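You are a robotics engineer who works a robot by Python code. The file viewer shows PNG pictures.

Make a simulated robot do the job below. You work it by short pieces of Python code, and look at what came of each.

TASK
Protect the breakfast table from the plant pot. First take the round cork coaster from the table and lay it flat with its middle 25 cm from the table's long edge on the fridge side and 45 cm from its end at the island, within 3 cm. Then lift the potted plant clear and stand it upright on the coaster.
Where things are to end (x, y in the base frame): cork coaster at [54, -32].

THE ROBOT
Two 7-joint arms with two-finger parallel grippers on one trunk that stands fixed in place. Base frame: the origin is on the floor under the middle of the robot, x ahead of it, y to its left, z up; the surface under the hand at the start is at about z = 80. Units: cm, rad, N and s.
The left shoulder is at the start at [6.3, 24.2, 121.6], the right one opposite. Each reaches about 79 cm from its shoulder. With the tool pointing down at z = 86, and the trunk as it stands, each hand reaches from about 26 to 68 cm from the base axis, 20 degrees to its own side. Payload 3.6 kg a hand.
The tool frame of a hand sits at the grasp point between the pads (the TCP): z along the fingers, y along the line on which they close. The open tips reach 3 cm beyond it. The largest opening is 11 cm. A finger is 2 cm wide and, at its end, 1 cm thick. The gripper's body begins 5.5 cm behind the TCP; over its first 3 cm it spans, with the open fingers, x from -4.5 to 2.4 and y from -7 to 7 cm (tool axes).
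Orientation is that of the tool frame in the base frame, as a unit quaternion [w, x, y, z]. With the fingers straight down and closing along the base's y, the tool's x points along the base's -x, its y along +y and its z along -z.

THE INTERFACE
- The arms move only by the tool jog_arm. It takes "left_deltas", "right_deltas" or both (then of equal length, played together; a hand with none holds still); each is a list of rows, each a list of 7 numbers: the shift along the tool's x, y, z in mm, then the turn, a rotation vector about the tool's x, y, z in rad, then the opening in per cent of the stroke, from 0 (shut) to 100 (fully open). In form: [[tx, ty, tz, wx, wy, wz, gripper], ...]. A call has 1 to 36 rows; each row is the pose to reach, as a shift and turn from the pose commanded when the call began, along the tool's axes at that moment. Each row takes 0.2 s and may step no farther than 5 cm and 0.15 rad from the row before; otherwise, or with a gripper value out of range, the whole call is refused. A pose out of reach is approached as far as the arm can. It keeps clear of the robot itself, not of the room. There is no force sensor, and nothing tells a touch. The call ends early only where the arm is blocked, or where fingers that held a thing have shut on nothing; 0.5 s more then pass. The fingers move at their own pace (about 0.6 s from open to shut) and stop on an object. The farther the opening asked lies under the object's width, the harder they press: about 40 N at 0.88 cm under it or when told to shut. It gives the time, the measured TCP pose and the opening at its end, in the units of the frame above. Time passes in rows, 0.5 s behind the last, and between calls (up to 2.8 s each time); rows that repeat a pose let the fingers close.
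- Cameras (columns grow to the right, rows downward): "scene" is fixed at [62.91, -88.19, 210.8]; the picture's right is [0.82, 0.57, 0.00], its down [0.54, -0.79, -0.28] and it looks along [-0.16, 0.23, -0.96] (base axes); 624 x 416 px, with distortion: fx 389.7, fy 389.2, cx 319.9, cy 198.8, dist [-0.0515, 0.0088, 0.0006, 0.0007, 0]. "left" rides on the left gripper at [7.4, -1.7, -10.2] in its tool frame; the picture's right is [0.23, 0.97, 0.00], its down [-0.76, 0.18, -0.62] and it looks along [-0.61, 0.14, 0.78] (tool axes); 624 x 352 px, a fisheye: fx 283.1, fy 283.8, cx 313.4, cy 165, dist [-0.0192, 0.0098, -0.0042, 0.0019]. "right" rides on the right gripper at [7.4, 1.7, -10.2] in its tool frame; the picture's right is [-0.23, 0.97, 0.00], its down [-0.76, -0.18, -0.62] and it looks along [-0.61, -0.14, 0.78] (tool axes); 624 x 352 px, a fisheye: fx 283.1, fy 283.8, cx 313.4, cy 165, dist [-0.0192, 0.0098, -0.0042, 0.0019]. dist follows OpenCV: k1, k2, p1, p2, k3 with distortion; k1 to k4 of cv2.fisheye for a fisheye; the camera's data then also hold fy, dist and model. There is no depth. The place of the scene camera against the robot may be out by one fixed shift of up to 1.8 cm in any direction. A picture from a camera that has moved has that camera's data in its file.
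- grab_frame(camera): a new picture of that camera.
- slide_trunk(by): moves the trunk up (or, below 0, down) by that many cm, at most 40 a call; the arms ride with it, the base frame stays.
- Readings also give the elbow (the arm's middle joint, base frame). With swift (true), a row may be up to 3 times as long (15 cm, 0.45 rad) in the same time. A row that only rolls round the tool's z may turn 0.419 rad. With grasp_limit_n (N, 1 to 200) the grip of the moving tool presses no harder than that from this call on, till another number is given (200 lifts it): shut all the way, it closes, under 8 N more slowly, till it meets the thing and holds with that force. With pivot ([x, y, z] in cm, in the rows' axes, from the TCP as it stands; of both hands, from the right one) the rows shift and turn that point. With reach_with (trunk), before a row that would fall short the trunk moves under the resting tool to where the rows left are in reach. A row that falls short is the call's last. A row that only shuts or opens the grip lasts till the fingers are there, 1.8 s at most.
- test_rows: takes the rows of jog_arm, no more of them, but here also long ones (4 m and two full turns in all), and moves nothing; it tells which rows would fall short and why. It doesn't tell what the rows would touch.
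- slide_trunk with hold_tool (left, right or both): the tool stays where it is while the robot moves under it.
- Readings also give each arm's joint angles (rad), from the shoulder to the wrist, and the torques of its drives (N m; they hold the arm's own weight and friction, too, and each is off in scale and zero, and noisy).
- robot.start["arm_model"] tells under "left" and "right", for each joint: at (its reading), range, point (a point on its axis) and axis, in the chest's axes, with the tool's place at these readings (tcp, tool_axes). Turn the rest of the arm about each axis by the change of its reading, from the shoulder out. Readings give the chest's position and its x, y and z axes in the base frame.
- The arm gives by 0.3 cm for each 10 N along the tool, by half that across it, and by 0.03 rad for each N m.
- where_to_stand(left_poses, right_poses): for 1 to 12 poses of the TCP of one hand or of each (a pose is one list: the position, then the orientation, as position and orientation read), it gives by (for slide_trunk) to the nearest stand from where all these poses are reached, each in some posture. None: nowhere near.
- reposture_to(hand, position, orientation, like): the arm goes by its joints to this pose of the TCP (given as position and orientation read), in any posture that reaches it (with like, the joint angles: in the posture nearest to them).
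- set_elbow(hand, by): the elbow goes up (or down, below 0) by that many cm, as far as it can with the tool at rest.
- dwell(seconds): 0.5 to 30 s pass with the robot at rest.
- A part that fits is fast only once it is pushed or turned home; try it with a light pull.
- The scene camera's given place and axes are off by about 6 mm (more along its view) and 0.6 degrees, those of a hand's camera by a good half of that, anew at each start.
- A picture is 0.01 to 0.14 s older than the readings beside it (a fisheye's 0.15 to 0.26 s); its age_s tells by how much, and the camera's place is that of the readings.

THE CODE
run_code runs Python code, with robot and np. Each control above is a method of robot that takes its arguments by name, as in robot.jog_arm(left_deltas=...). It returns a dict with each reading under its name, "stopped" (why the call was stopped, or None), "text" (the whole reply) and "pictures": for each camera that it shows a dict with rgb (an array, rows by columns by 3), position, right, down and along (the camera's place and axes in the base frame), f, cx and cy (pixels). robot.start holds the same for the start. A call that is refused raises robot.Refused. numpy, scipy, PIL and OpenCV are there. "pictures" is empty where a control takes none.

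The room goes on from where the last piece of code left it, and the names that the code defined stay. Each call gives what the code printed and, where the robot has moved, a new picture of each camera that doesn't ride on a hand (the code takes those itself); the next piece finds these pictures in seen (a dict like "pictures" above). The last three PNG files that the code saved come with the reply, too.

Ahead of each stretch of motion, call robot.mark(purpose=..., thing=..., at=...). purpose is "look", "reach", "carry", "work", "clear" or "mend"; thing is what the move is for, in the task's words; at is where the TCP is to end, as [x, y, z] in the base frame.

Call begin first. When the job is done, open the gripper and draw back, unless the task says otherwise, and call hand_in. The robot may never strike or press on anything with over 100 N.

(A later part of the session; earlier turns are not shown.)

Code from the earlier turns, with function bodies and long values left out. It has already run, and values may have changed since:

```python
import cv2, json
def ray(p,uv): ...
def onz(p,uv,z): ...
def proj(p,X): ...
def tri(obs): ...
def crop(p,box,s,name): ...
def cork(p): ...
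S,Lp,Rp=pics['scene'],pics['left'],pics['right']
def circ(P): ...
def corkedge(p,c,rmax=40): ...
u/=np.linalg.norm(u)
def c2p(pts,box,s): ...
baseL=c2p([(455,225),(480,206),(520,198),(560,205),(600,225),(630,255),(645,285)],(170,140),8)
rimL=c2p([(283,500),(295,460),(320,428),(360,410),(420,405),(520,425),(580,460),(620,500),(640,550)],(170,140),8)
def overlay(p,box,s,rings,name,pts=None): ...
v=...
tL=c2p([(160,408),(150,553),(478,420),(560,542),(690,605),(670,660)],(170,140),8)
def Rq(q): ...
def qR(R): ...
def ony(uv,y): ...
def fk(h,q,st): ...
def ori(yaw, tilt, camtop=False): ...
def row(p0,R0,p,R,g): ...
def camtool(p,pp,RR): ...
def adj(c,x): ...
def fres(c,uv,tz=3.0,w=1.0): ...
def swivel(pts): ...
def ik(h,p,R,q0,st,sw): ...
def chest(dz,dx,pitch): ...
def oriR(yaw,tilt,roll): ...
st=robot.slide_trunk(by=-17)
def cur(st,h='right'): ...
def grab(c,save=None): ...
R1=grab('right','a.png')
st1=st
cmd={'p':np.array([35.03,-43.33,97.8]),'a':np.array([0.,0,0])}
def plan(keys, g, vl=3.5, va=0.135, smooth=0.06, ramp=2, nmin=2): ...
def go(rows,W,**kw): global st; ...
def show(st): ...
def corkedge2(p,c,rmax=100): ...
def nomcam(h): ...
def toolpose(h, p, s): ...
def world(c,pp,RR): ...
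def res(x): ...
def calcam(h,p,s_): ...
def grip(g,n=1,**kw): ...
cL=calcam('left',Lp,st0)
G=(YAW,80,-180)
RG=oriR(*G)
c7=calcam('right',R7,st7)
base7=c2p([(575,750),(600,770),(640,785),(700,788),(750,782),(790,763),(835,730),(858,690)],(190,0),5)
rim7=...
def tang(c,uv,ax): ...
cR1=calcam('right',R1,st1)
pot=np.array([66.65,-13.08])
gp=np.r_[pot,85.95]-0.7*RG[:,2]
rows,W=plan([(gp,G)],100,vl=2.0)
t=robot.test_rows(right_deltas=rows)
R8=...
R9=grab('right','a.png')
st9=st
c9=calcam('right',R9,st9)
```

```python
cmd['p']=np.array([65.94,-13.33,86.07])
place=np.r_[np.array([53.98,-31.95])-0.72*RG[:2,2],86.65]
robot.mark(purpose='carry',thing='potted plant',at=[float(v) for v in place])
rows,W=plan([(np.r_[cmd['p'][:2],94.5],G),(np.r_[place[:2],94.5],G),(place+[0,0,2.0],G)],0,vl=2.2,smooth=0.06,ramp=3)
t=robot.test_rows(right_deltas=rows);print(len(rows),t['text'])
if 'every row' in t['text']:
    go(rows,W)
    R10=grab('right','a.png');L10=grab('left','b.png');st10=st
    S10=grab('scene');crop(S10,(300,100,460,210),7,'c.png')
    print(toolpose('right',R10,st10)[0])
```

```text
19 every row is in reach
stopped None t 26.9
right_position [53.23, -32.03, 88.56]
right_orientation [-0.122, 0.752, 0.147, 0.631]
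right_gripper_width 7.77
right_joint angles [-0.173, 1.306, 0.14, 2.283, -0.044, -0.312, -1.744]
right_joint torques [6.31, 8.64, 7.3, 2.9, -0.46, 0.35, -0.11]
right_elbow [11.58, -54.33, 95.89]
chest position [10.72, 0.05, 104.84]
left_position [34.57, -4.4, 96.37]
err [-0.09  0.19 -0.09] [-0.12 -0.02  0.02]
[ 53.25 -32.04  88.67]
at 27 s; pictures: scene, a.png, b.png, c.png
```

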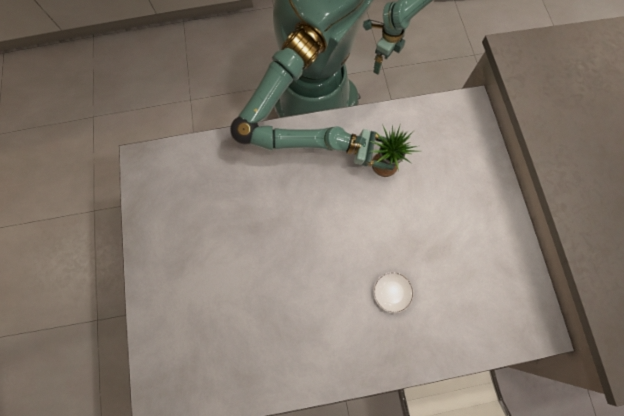

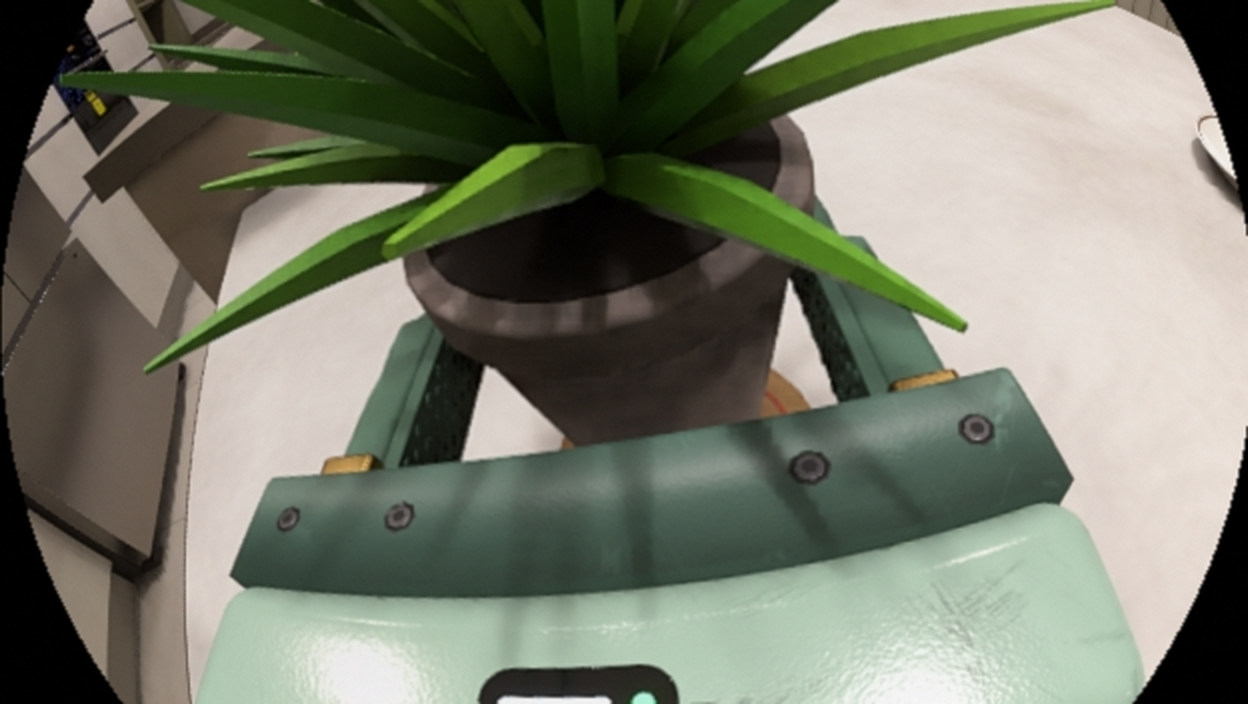

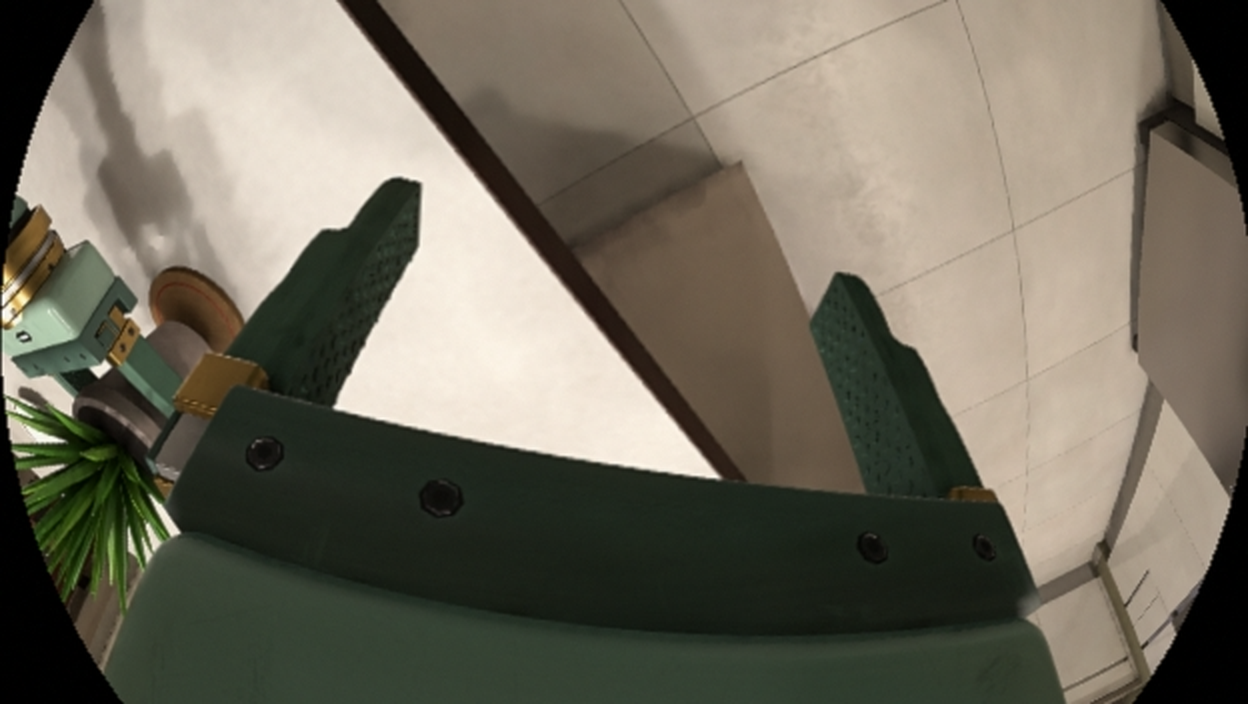

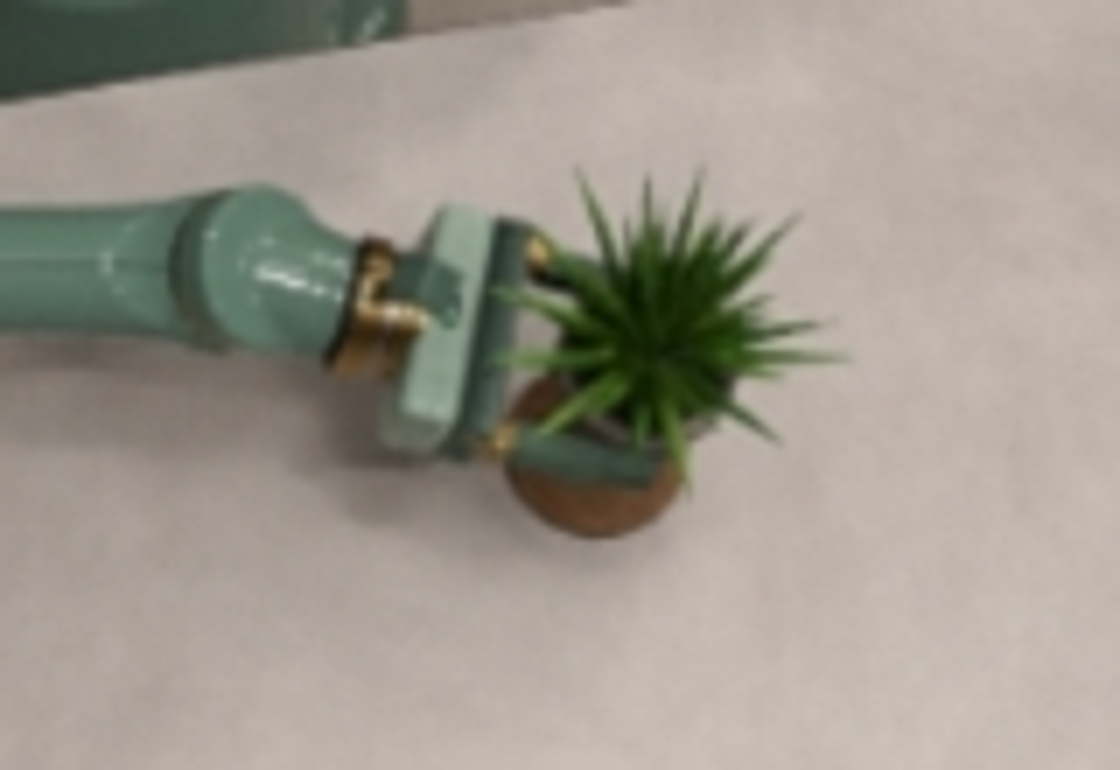

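```python
cmd['p']=np.array([53.26,-32.08,88.64])
rows,W=plan([(np.r_[place[:2],86.56],G)],0,vl=0.8)
go(rows,W)
R11=grab('right','a.png');L11=grab('left');st11=st
print(toolpose('right',R11,st11)[0])
cl=calcam('left',L11,st11)
overlay(cl,(20,110,150,250),7,[(53.98,-31.95,80.9,4.8),(53.98,-31.95,80.9,2.8)],'b.png')
def shift(a,b,box):
    f=lambda p:cv2.cvtColor(p['rgb'],cv2.COLOR_RGB2GRAY)[box[1]:box[3],box[0]:box[2]].astype(np.float32)
    return cv2.phaseCorrelate(f(a),f(b))
for a,b in ((R8,R9),(R9,R10),(R10,R11)): print(shift(a,b,(220,20,380,160)))
```

```text
stopped None t 28.1
right_position [53.35, -32.5, 86.77]
right_orientation [-0.124, 0.751, 0.149, 0.632]
right_gripper_width 7.77
right_joint angles [-0.127, 1.251, 0.063, 2.239, -0.103, -0.269, -1.77]
right_joint torques [4.79, 7.98, 4.72, 1.96, -0.26, 0.02, -0.18]
right_elbow [11.13, -53.68, 94.15]
chest position [10.69, 0.0, 104.77]
left_position [34.52, -4.37, 96.39]
err [ 0.03 -0.28  0.21] [-0.06 -0.18  0.34]
[ 53.36 -32.43  86.76]
((-6.1106266000478655, 3.047865078819612), 0.467624967214134)
((0.04936164824370337, -0.11736748194944369), 0.7298189812236362)
((-0.32981556492597974, -1.0610514479099606), 0.730835782819324)
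at 28 s; pictures: scene, a.png, b.png
```

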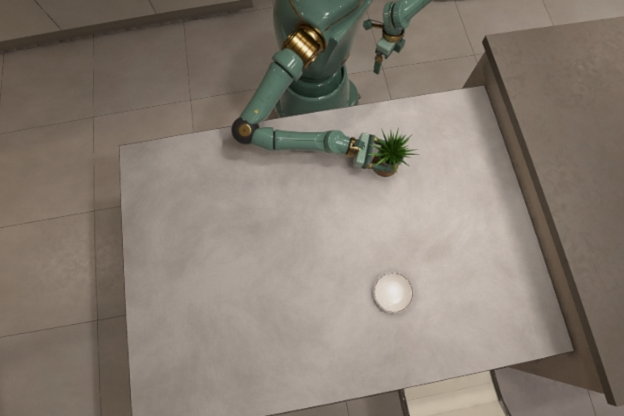

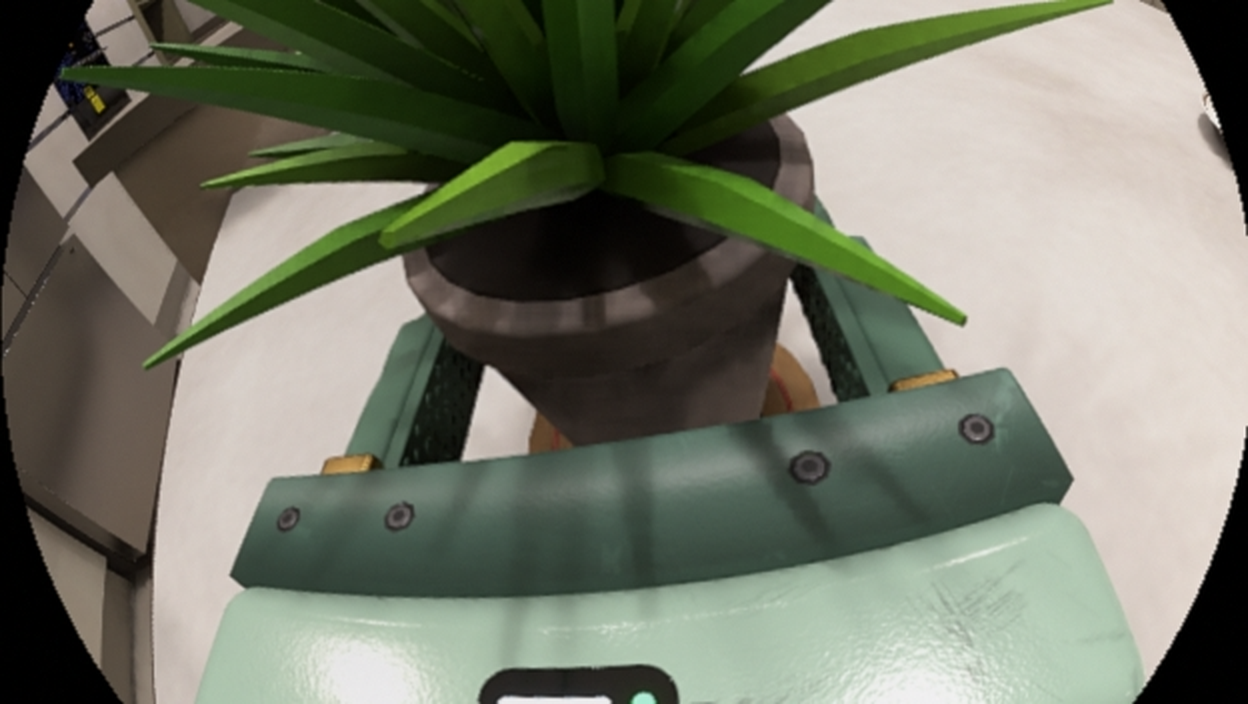

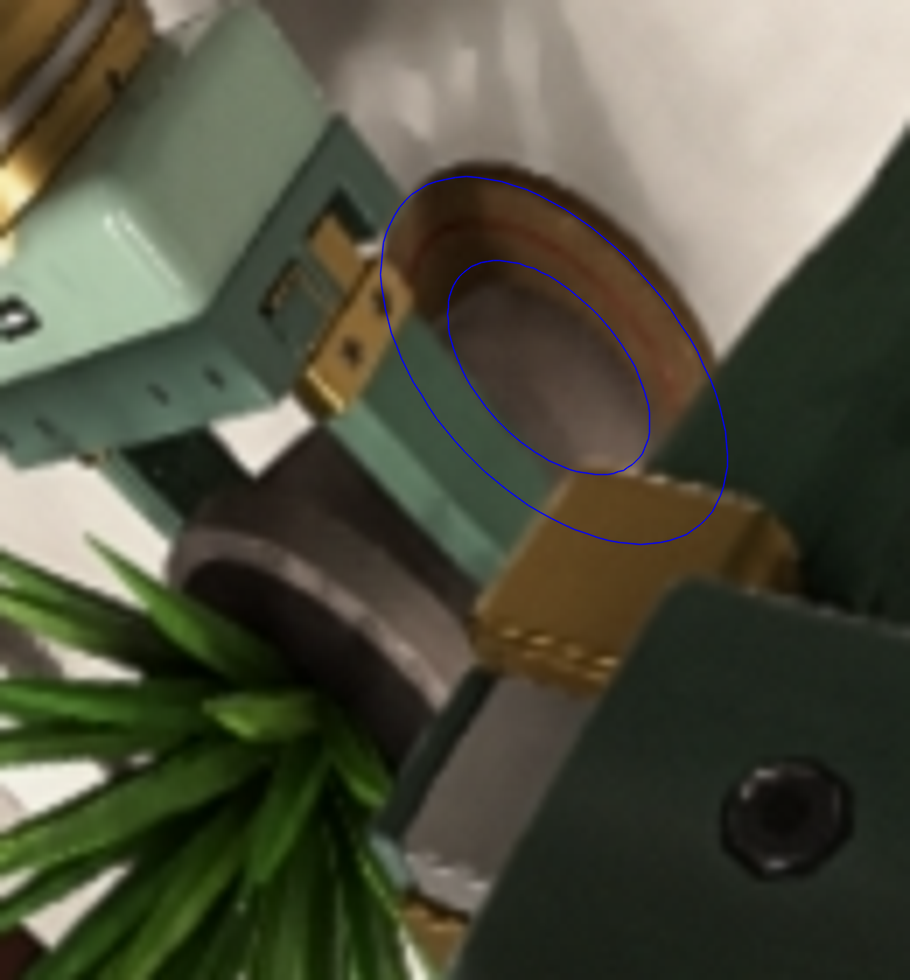

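```python
cmd['p']=np.array([53.33,-32.33,86.63])
def sim(W):
    q=np.array(st['right_joint angles']);sw=swivel(fk('right',q,st)[2])
    for x in W:
        R=oriR(*x[3:]);q,e=ik('right',x[:3],R,q,st,sw);pts=fk('right',q,st)[2]
        F=np.array([[1,y,z] for y in (-5.5,5.5) for z in np.linspace(-5,2.6,20)]);P=x[:3]+F@R.T
        print(x,q,pts[3],'finger r %.2f'%np.linalg.norm(P[:,:2]-[54.03,-32.15],axis=1).min())
zz=RG[:,2]
for keys in ([(cmd['p']-11.5*zz,G)],[(cmd['p']-5*zz,(17,79,-180)),(cmd['p']-11*zz+[0.5,-2,0.5],(10,78,-180))]):
    rows,W=plan(keys,100,vl=2.2);sim(W);print(robot.test_rows(right_deltas=rows)['text'])
```

```text
[  52.55  -32.64   86.78   22.     80.   -180.  ] [-0.21  1.24  0.14  2.26 -0.07 -0.27 -1.81] [ 10.3  -53.78  94.3 ] finger r 5.40
[  51.    -33.27   87.07   22.     80.   -180.  ] [-0.37  1.2   0.31  2.3  -0.   -0.24 -1.9 ] [  8.26 -53.59  94.39] finger r 5.43
[  49.05  -34.06   87.44   22.     80.   -180.  ] [-0.53  1.15  0.47  2.34  0.15 -0.19 -2.09] [  5.66 -53.13  94.51] finger r 6.00
[  47.11  -34.84   87.81   22.     80.   -180.  ] [-0.66  1.08  0.6   2.37  0.43 -0.15 -2.41] [  3.04 -52.42  94.64] finger r 7.16
[  45.16  -35.63   88.18   22.     80.   -180.  ] [-0.75  1.    0.7   2.4   0.95 -0.13 -2.95] [  0.44 -51.46  94.77] finger r 8.68
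[  43.61  -36.26   88.48   22.     80.   -180.  ] [-0.81  0.94  0.77  2.42  1.45 -0.14 -3.44] [ -1.6  -50.5   94.89] finger r 10.05
[  42.83  -36.57   88.63   22.     80.   -180.  ] [-0.83  0.9   0.8   2.43  1.66 -0.16 -3.65] [ -2.59 -49.97  94.95] finger r 10.76
every row is in reach
[  52.54  -32.65   86.78   21.13   79.83 -180.  ] [-0.21  1.24  0.14  2.27 -0.08 -0.3  -1.78] [ 10.34 -53.79  94.32] finger r 5.43
[  50.96  -33.29   87.08   19.4    79.48 -180.  ] [-0.37  1.21  0.29  2.33 -0.04 -0.32 -1.82] [  8.37 -53.62  94.43] finger r 5.47
[  49.01  -34.14   87.47   17.23   79.06 -180.  ] [-0.53  1.16  0.45  2.39  0.01 -0.35 -1.86] [  5.85 -53.2   94.58] finger r 5.74
[  47.32  -35.4    87.95   14.97   78.71 -180.  ] [-0.66  1.09  0.59  2.43  0.07 -0.35 -1.93] [  3.34 -52.58  94.81] finger r 6.14
[  45.71  -36.76   88.44   12.71   78.39 -180.  ] [-0.75  1.02  0.69  2.47  0.15 -0.34 -2.01] [  0.89 -51.75  95.05] finger r 6.98
[  44.43  -37.84   88.84   10.9    78.13 -180.  ] [-0.81  0.96  0.77  2.49  0.23 -0.33 -2.09] [ -1.04 -50.92  95.26] finger r 7.94
[  43.79  -38.39   89.04   10.     78.   -180.  ] [-0.84  0.93  0.8   2.5   0.27 -0.33 -2.13] [ -1.98 -50.46  95.37] finger r 8.50
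every row is in reach
at 28 s; pictures: scene
```

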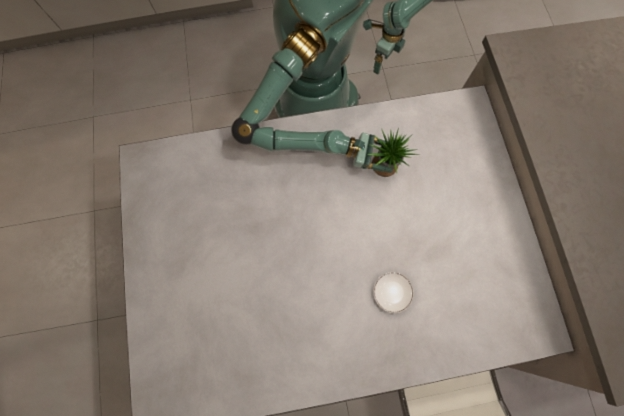

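```python
end=np.array([39.5,-42.0,89.8])
rows,W=plan([(cmd['p']-6*zz,(17,79,-180)),(end,(6,77,-180))],100,vl=2.6)
sim(W);t=robot.test_rows(right_deltas=rows);print(t['text'])
if 'every row' in t['text']:
    robot.mark(purpose='clear',thing='potted plant',at=[float(v) for v in end])
    go([[0,0,0,0,0,0,100]]+rows,W)
    R12=grab('right','a.png');L12=grab('left','b.png');st12=st
    S12=grab('scene');crop(S12,(300,100,460,210),7,'c.png')
```

```text
[  52.47  -32.68   86.79   21.22   79.84 -180.  ] [-0.21  1.24  0.15  2.27 -0.07 -0.29 -1.79] [ 10.24 -53.79  94.32] finger r 5.43
[  50.76  -33.37   87.12   19.65   79.53 -180.  ] [-0.39  1.2   0.31  2.33 -0.03 -0.31 -1.83] [  8.08 -53.58  94.44] finger r 5.50
[  48.63  -34.27   87.53   17.68   79.14 -180.  ] [-0.56  1.14  0.48  2.39  0.03 -0.32 -1.9 ] [  5.3  -53.07  94.6 ] finger r 5.95
[  46.73  -35.56   87.96   15.51   78.73 -180.  ] [-0.69  1.07  0.62  2.44  0.11 -0.32 -2.  ] [  2.5  -52.29  94.8 ] finger r 6.66
[  45.    -37.09   88.4    13.25   78.32 -180.  ] [-0.78  0.99  0.73  2.47  0.23 -0.3  -2.12] [ -0.16 -51.28  95.04] finger r 7.68
[  43.28  -38.62   88.84   10.98   77.91 -180.  ] [-0.85  0.91  0.82  2.49  0.38 -0.28 -2.27] [ -2.71 -50.02  95.29] finger r 9.11
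[  41.56  -40.16   89.27    8.72   77.49 -180.  ] [-0.91  0.82  0.89  2.51  0.56 -0.27 -2.45] [ -5.09 -48.56  95.57] finger r 10.79
[  40.19  -41.39   89.62    6.91   77.16 -180.  ] [-0.94  0.76  0.95  2.52  0.74 -0.26 -2.62] [ -6.85 -47.27  95.81] finger r 12.26
[  39.5  -42.    89.8    6.    77.  -180. ] [-0.95  0.72  0.97  2.53  0.83 -0.25 -2.71] [ -7.68 -46.6   95.93] finger r 13.02
every row is in reach
stopped None t 30.9
right_position [39.79, -42.5, 89.54]
right_orientation [-0.035, 0.78, 0.045, 0.623]
right_gripper_width 10.96
right_joint angles [-1.129, 0.808, 1.03, 2.506, -0.003, -0.15, -1.885]
right_joint torques [-1.69, 1.71, 4.61, 2.51, -0.15, 0.18, -0.09]
right_elbow [-6.77, -48.44, 100.24]
chest position [10.73, -0.02, 104.75]
left_position [34.55, -4.39, 96.37]
err [ 0.29 -0.5  -0.26] [-0.06 -0.23  0.54]
at 31 s; pictures: scene, a.png, b.png, c.png
```

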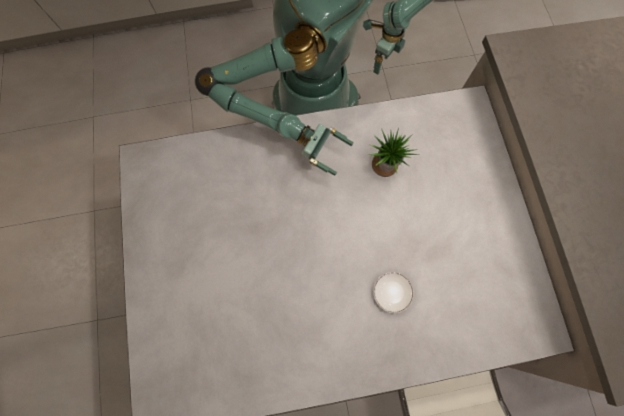

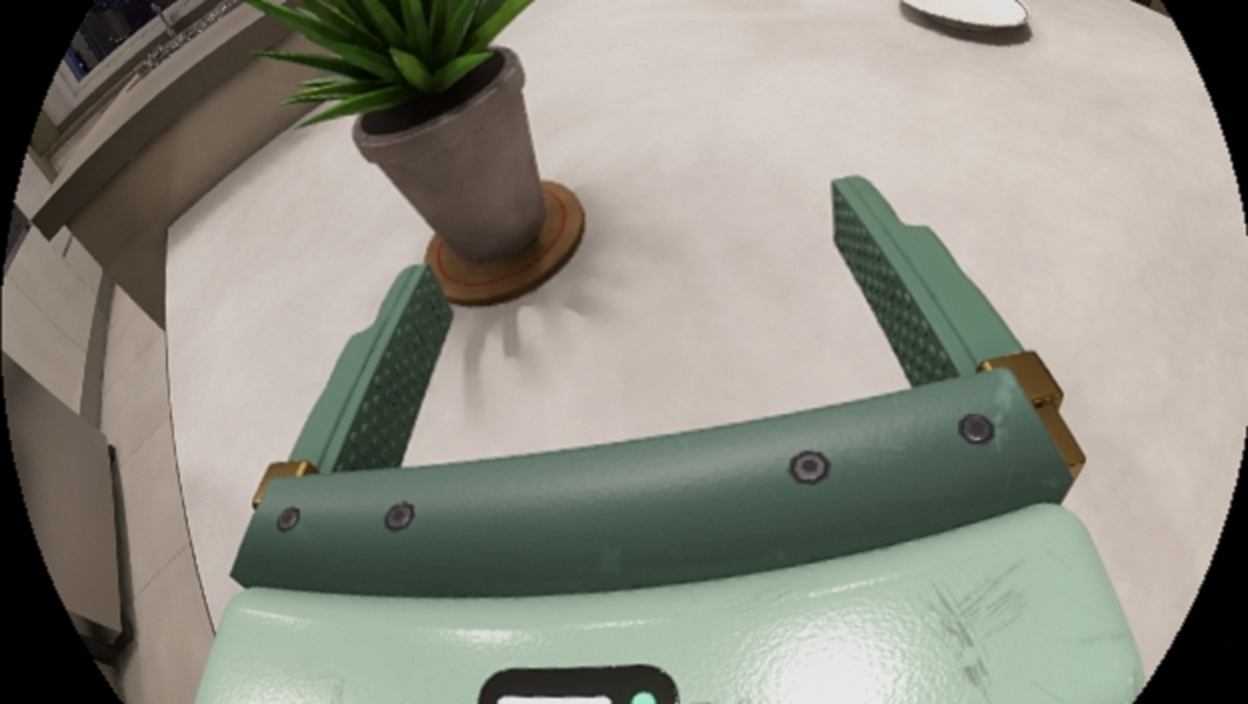

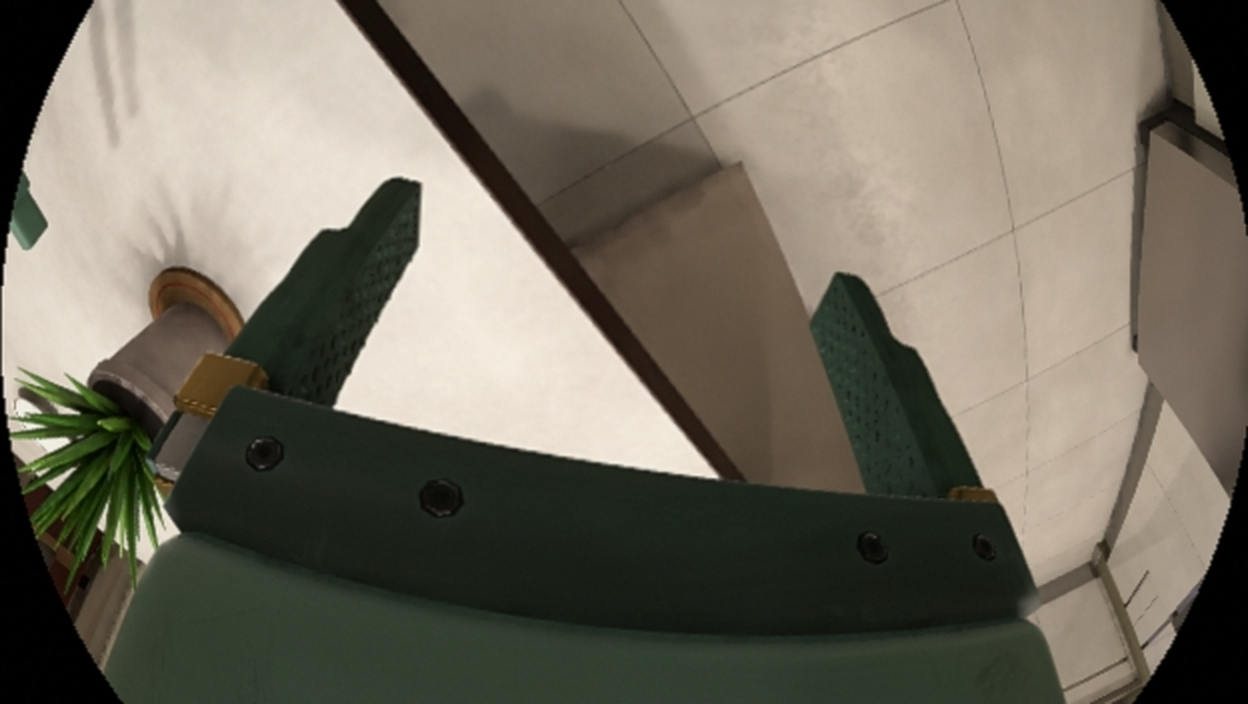

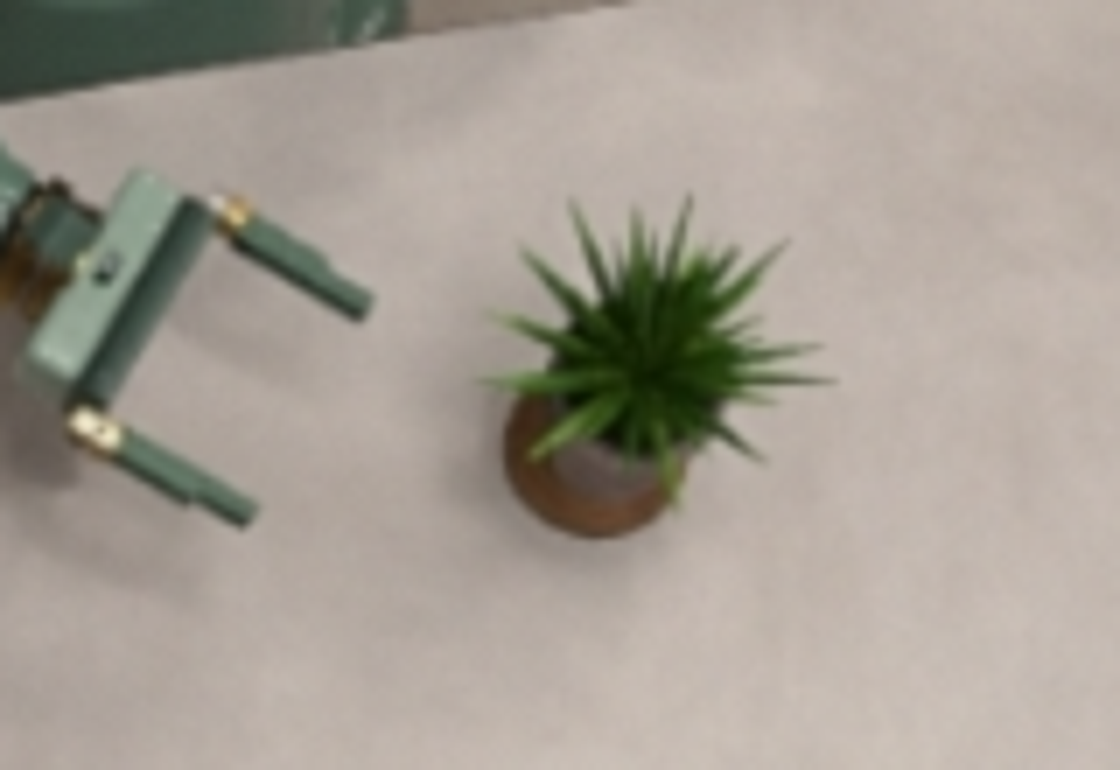

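```python
c12=calcam('right',R12,st12)
overlay(c12,(150,0,320,170),6,[(54,-32,80.9,4.8),(54,-32,80.9,2.8),(54,-32,89.85,4.31)],'a.png')
d=np.array([53.98,-31.95])-[68.1,17.2];print('from island end',d@u[:2],'from long edge',d@v[:2])
print('bowl shift px',shift(S,S12,(360,260,425,325)))
```

```text
Traceback (most recent call last):
  File "code26", line 4, in <module>
    d=np.array([53.98,-31.95])-[68.1,17.2];print('from island end',d@u[:2],'from long edge',d@v[:2])
                                                                                              ~^^^^
TypeError: 'int' object is not subscriptable
at 31 s; pictures: a.png
```

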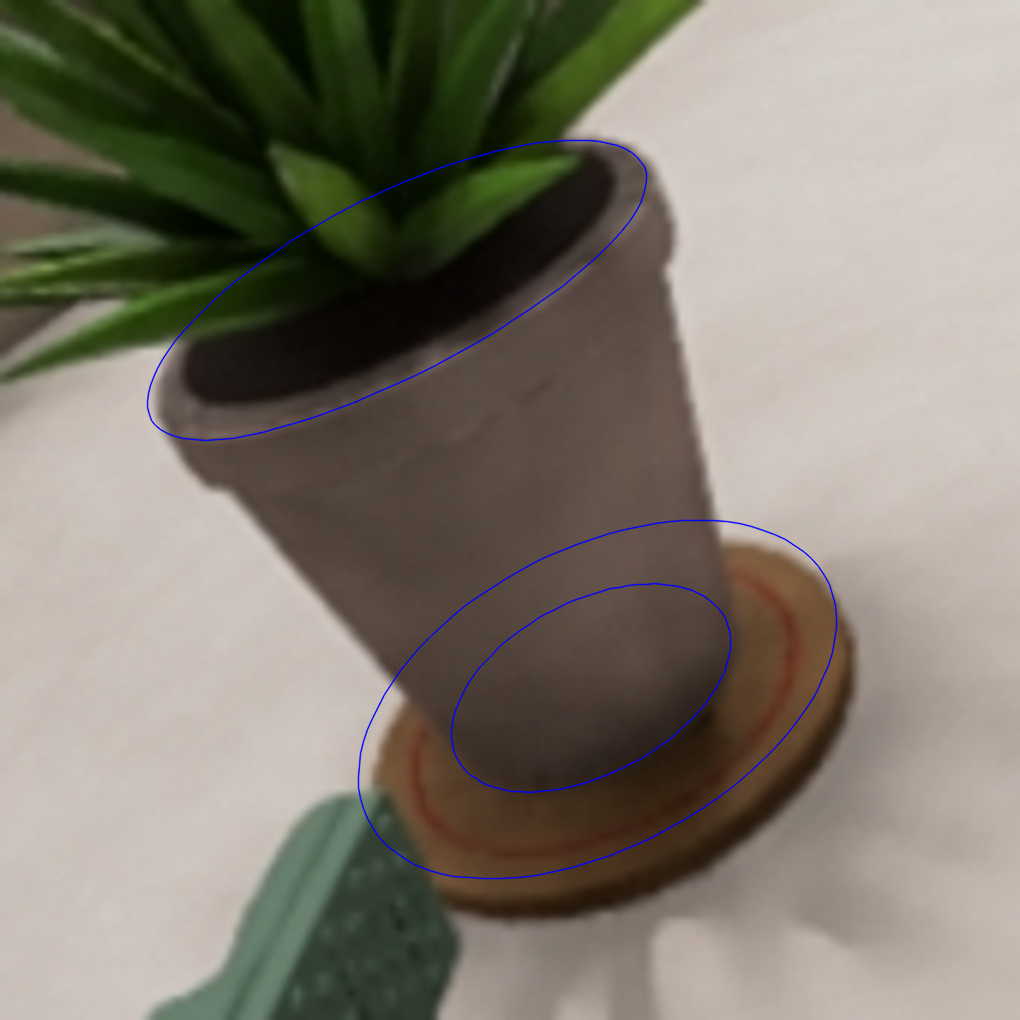

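```python
ring=c2p([(415,760),(425,815),(470,847),(540,853),(620,835),(700,795),(765,730),(793,660),(780,605),(740,578)],(150,0),6)
cc=circ(onz(c12,ring,80.8));print(cc)
d=cc[0]-np.array([68.1,17.2]);print('from island end',d@[-.7071,-.7071],'from long edge',d@[.7071,-.7071])
print('bowl shift px',shift(S,S12,(360,260,424,324)))
```

```text
(array([ 53.52, -32.3 ]), np.float64(3.7680277056660803), np.float64(0.024219630066272542))
from island end 45.31651630505983 from long edge 24.691327319461543
bowl shift px ((-0.017257826932635112, 0.008957109266965801), 0.9689078219234943)
at 31 s; pictures: none, as the robot has not moved
```

Request:
hand_in()

```text
Handed in.
```

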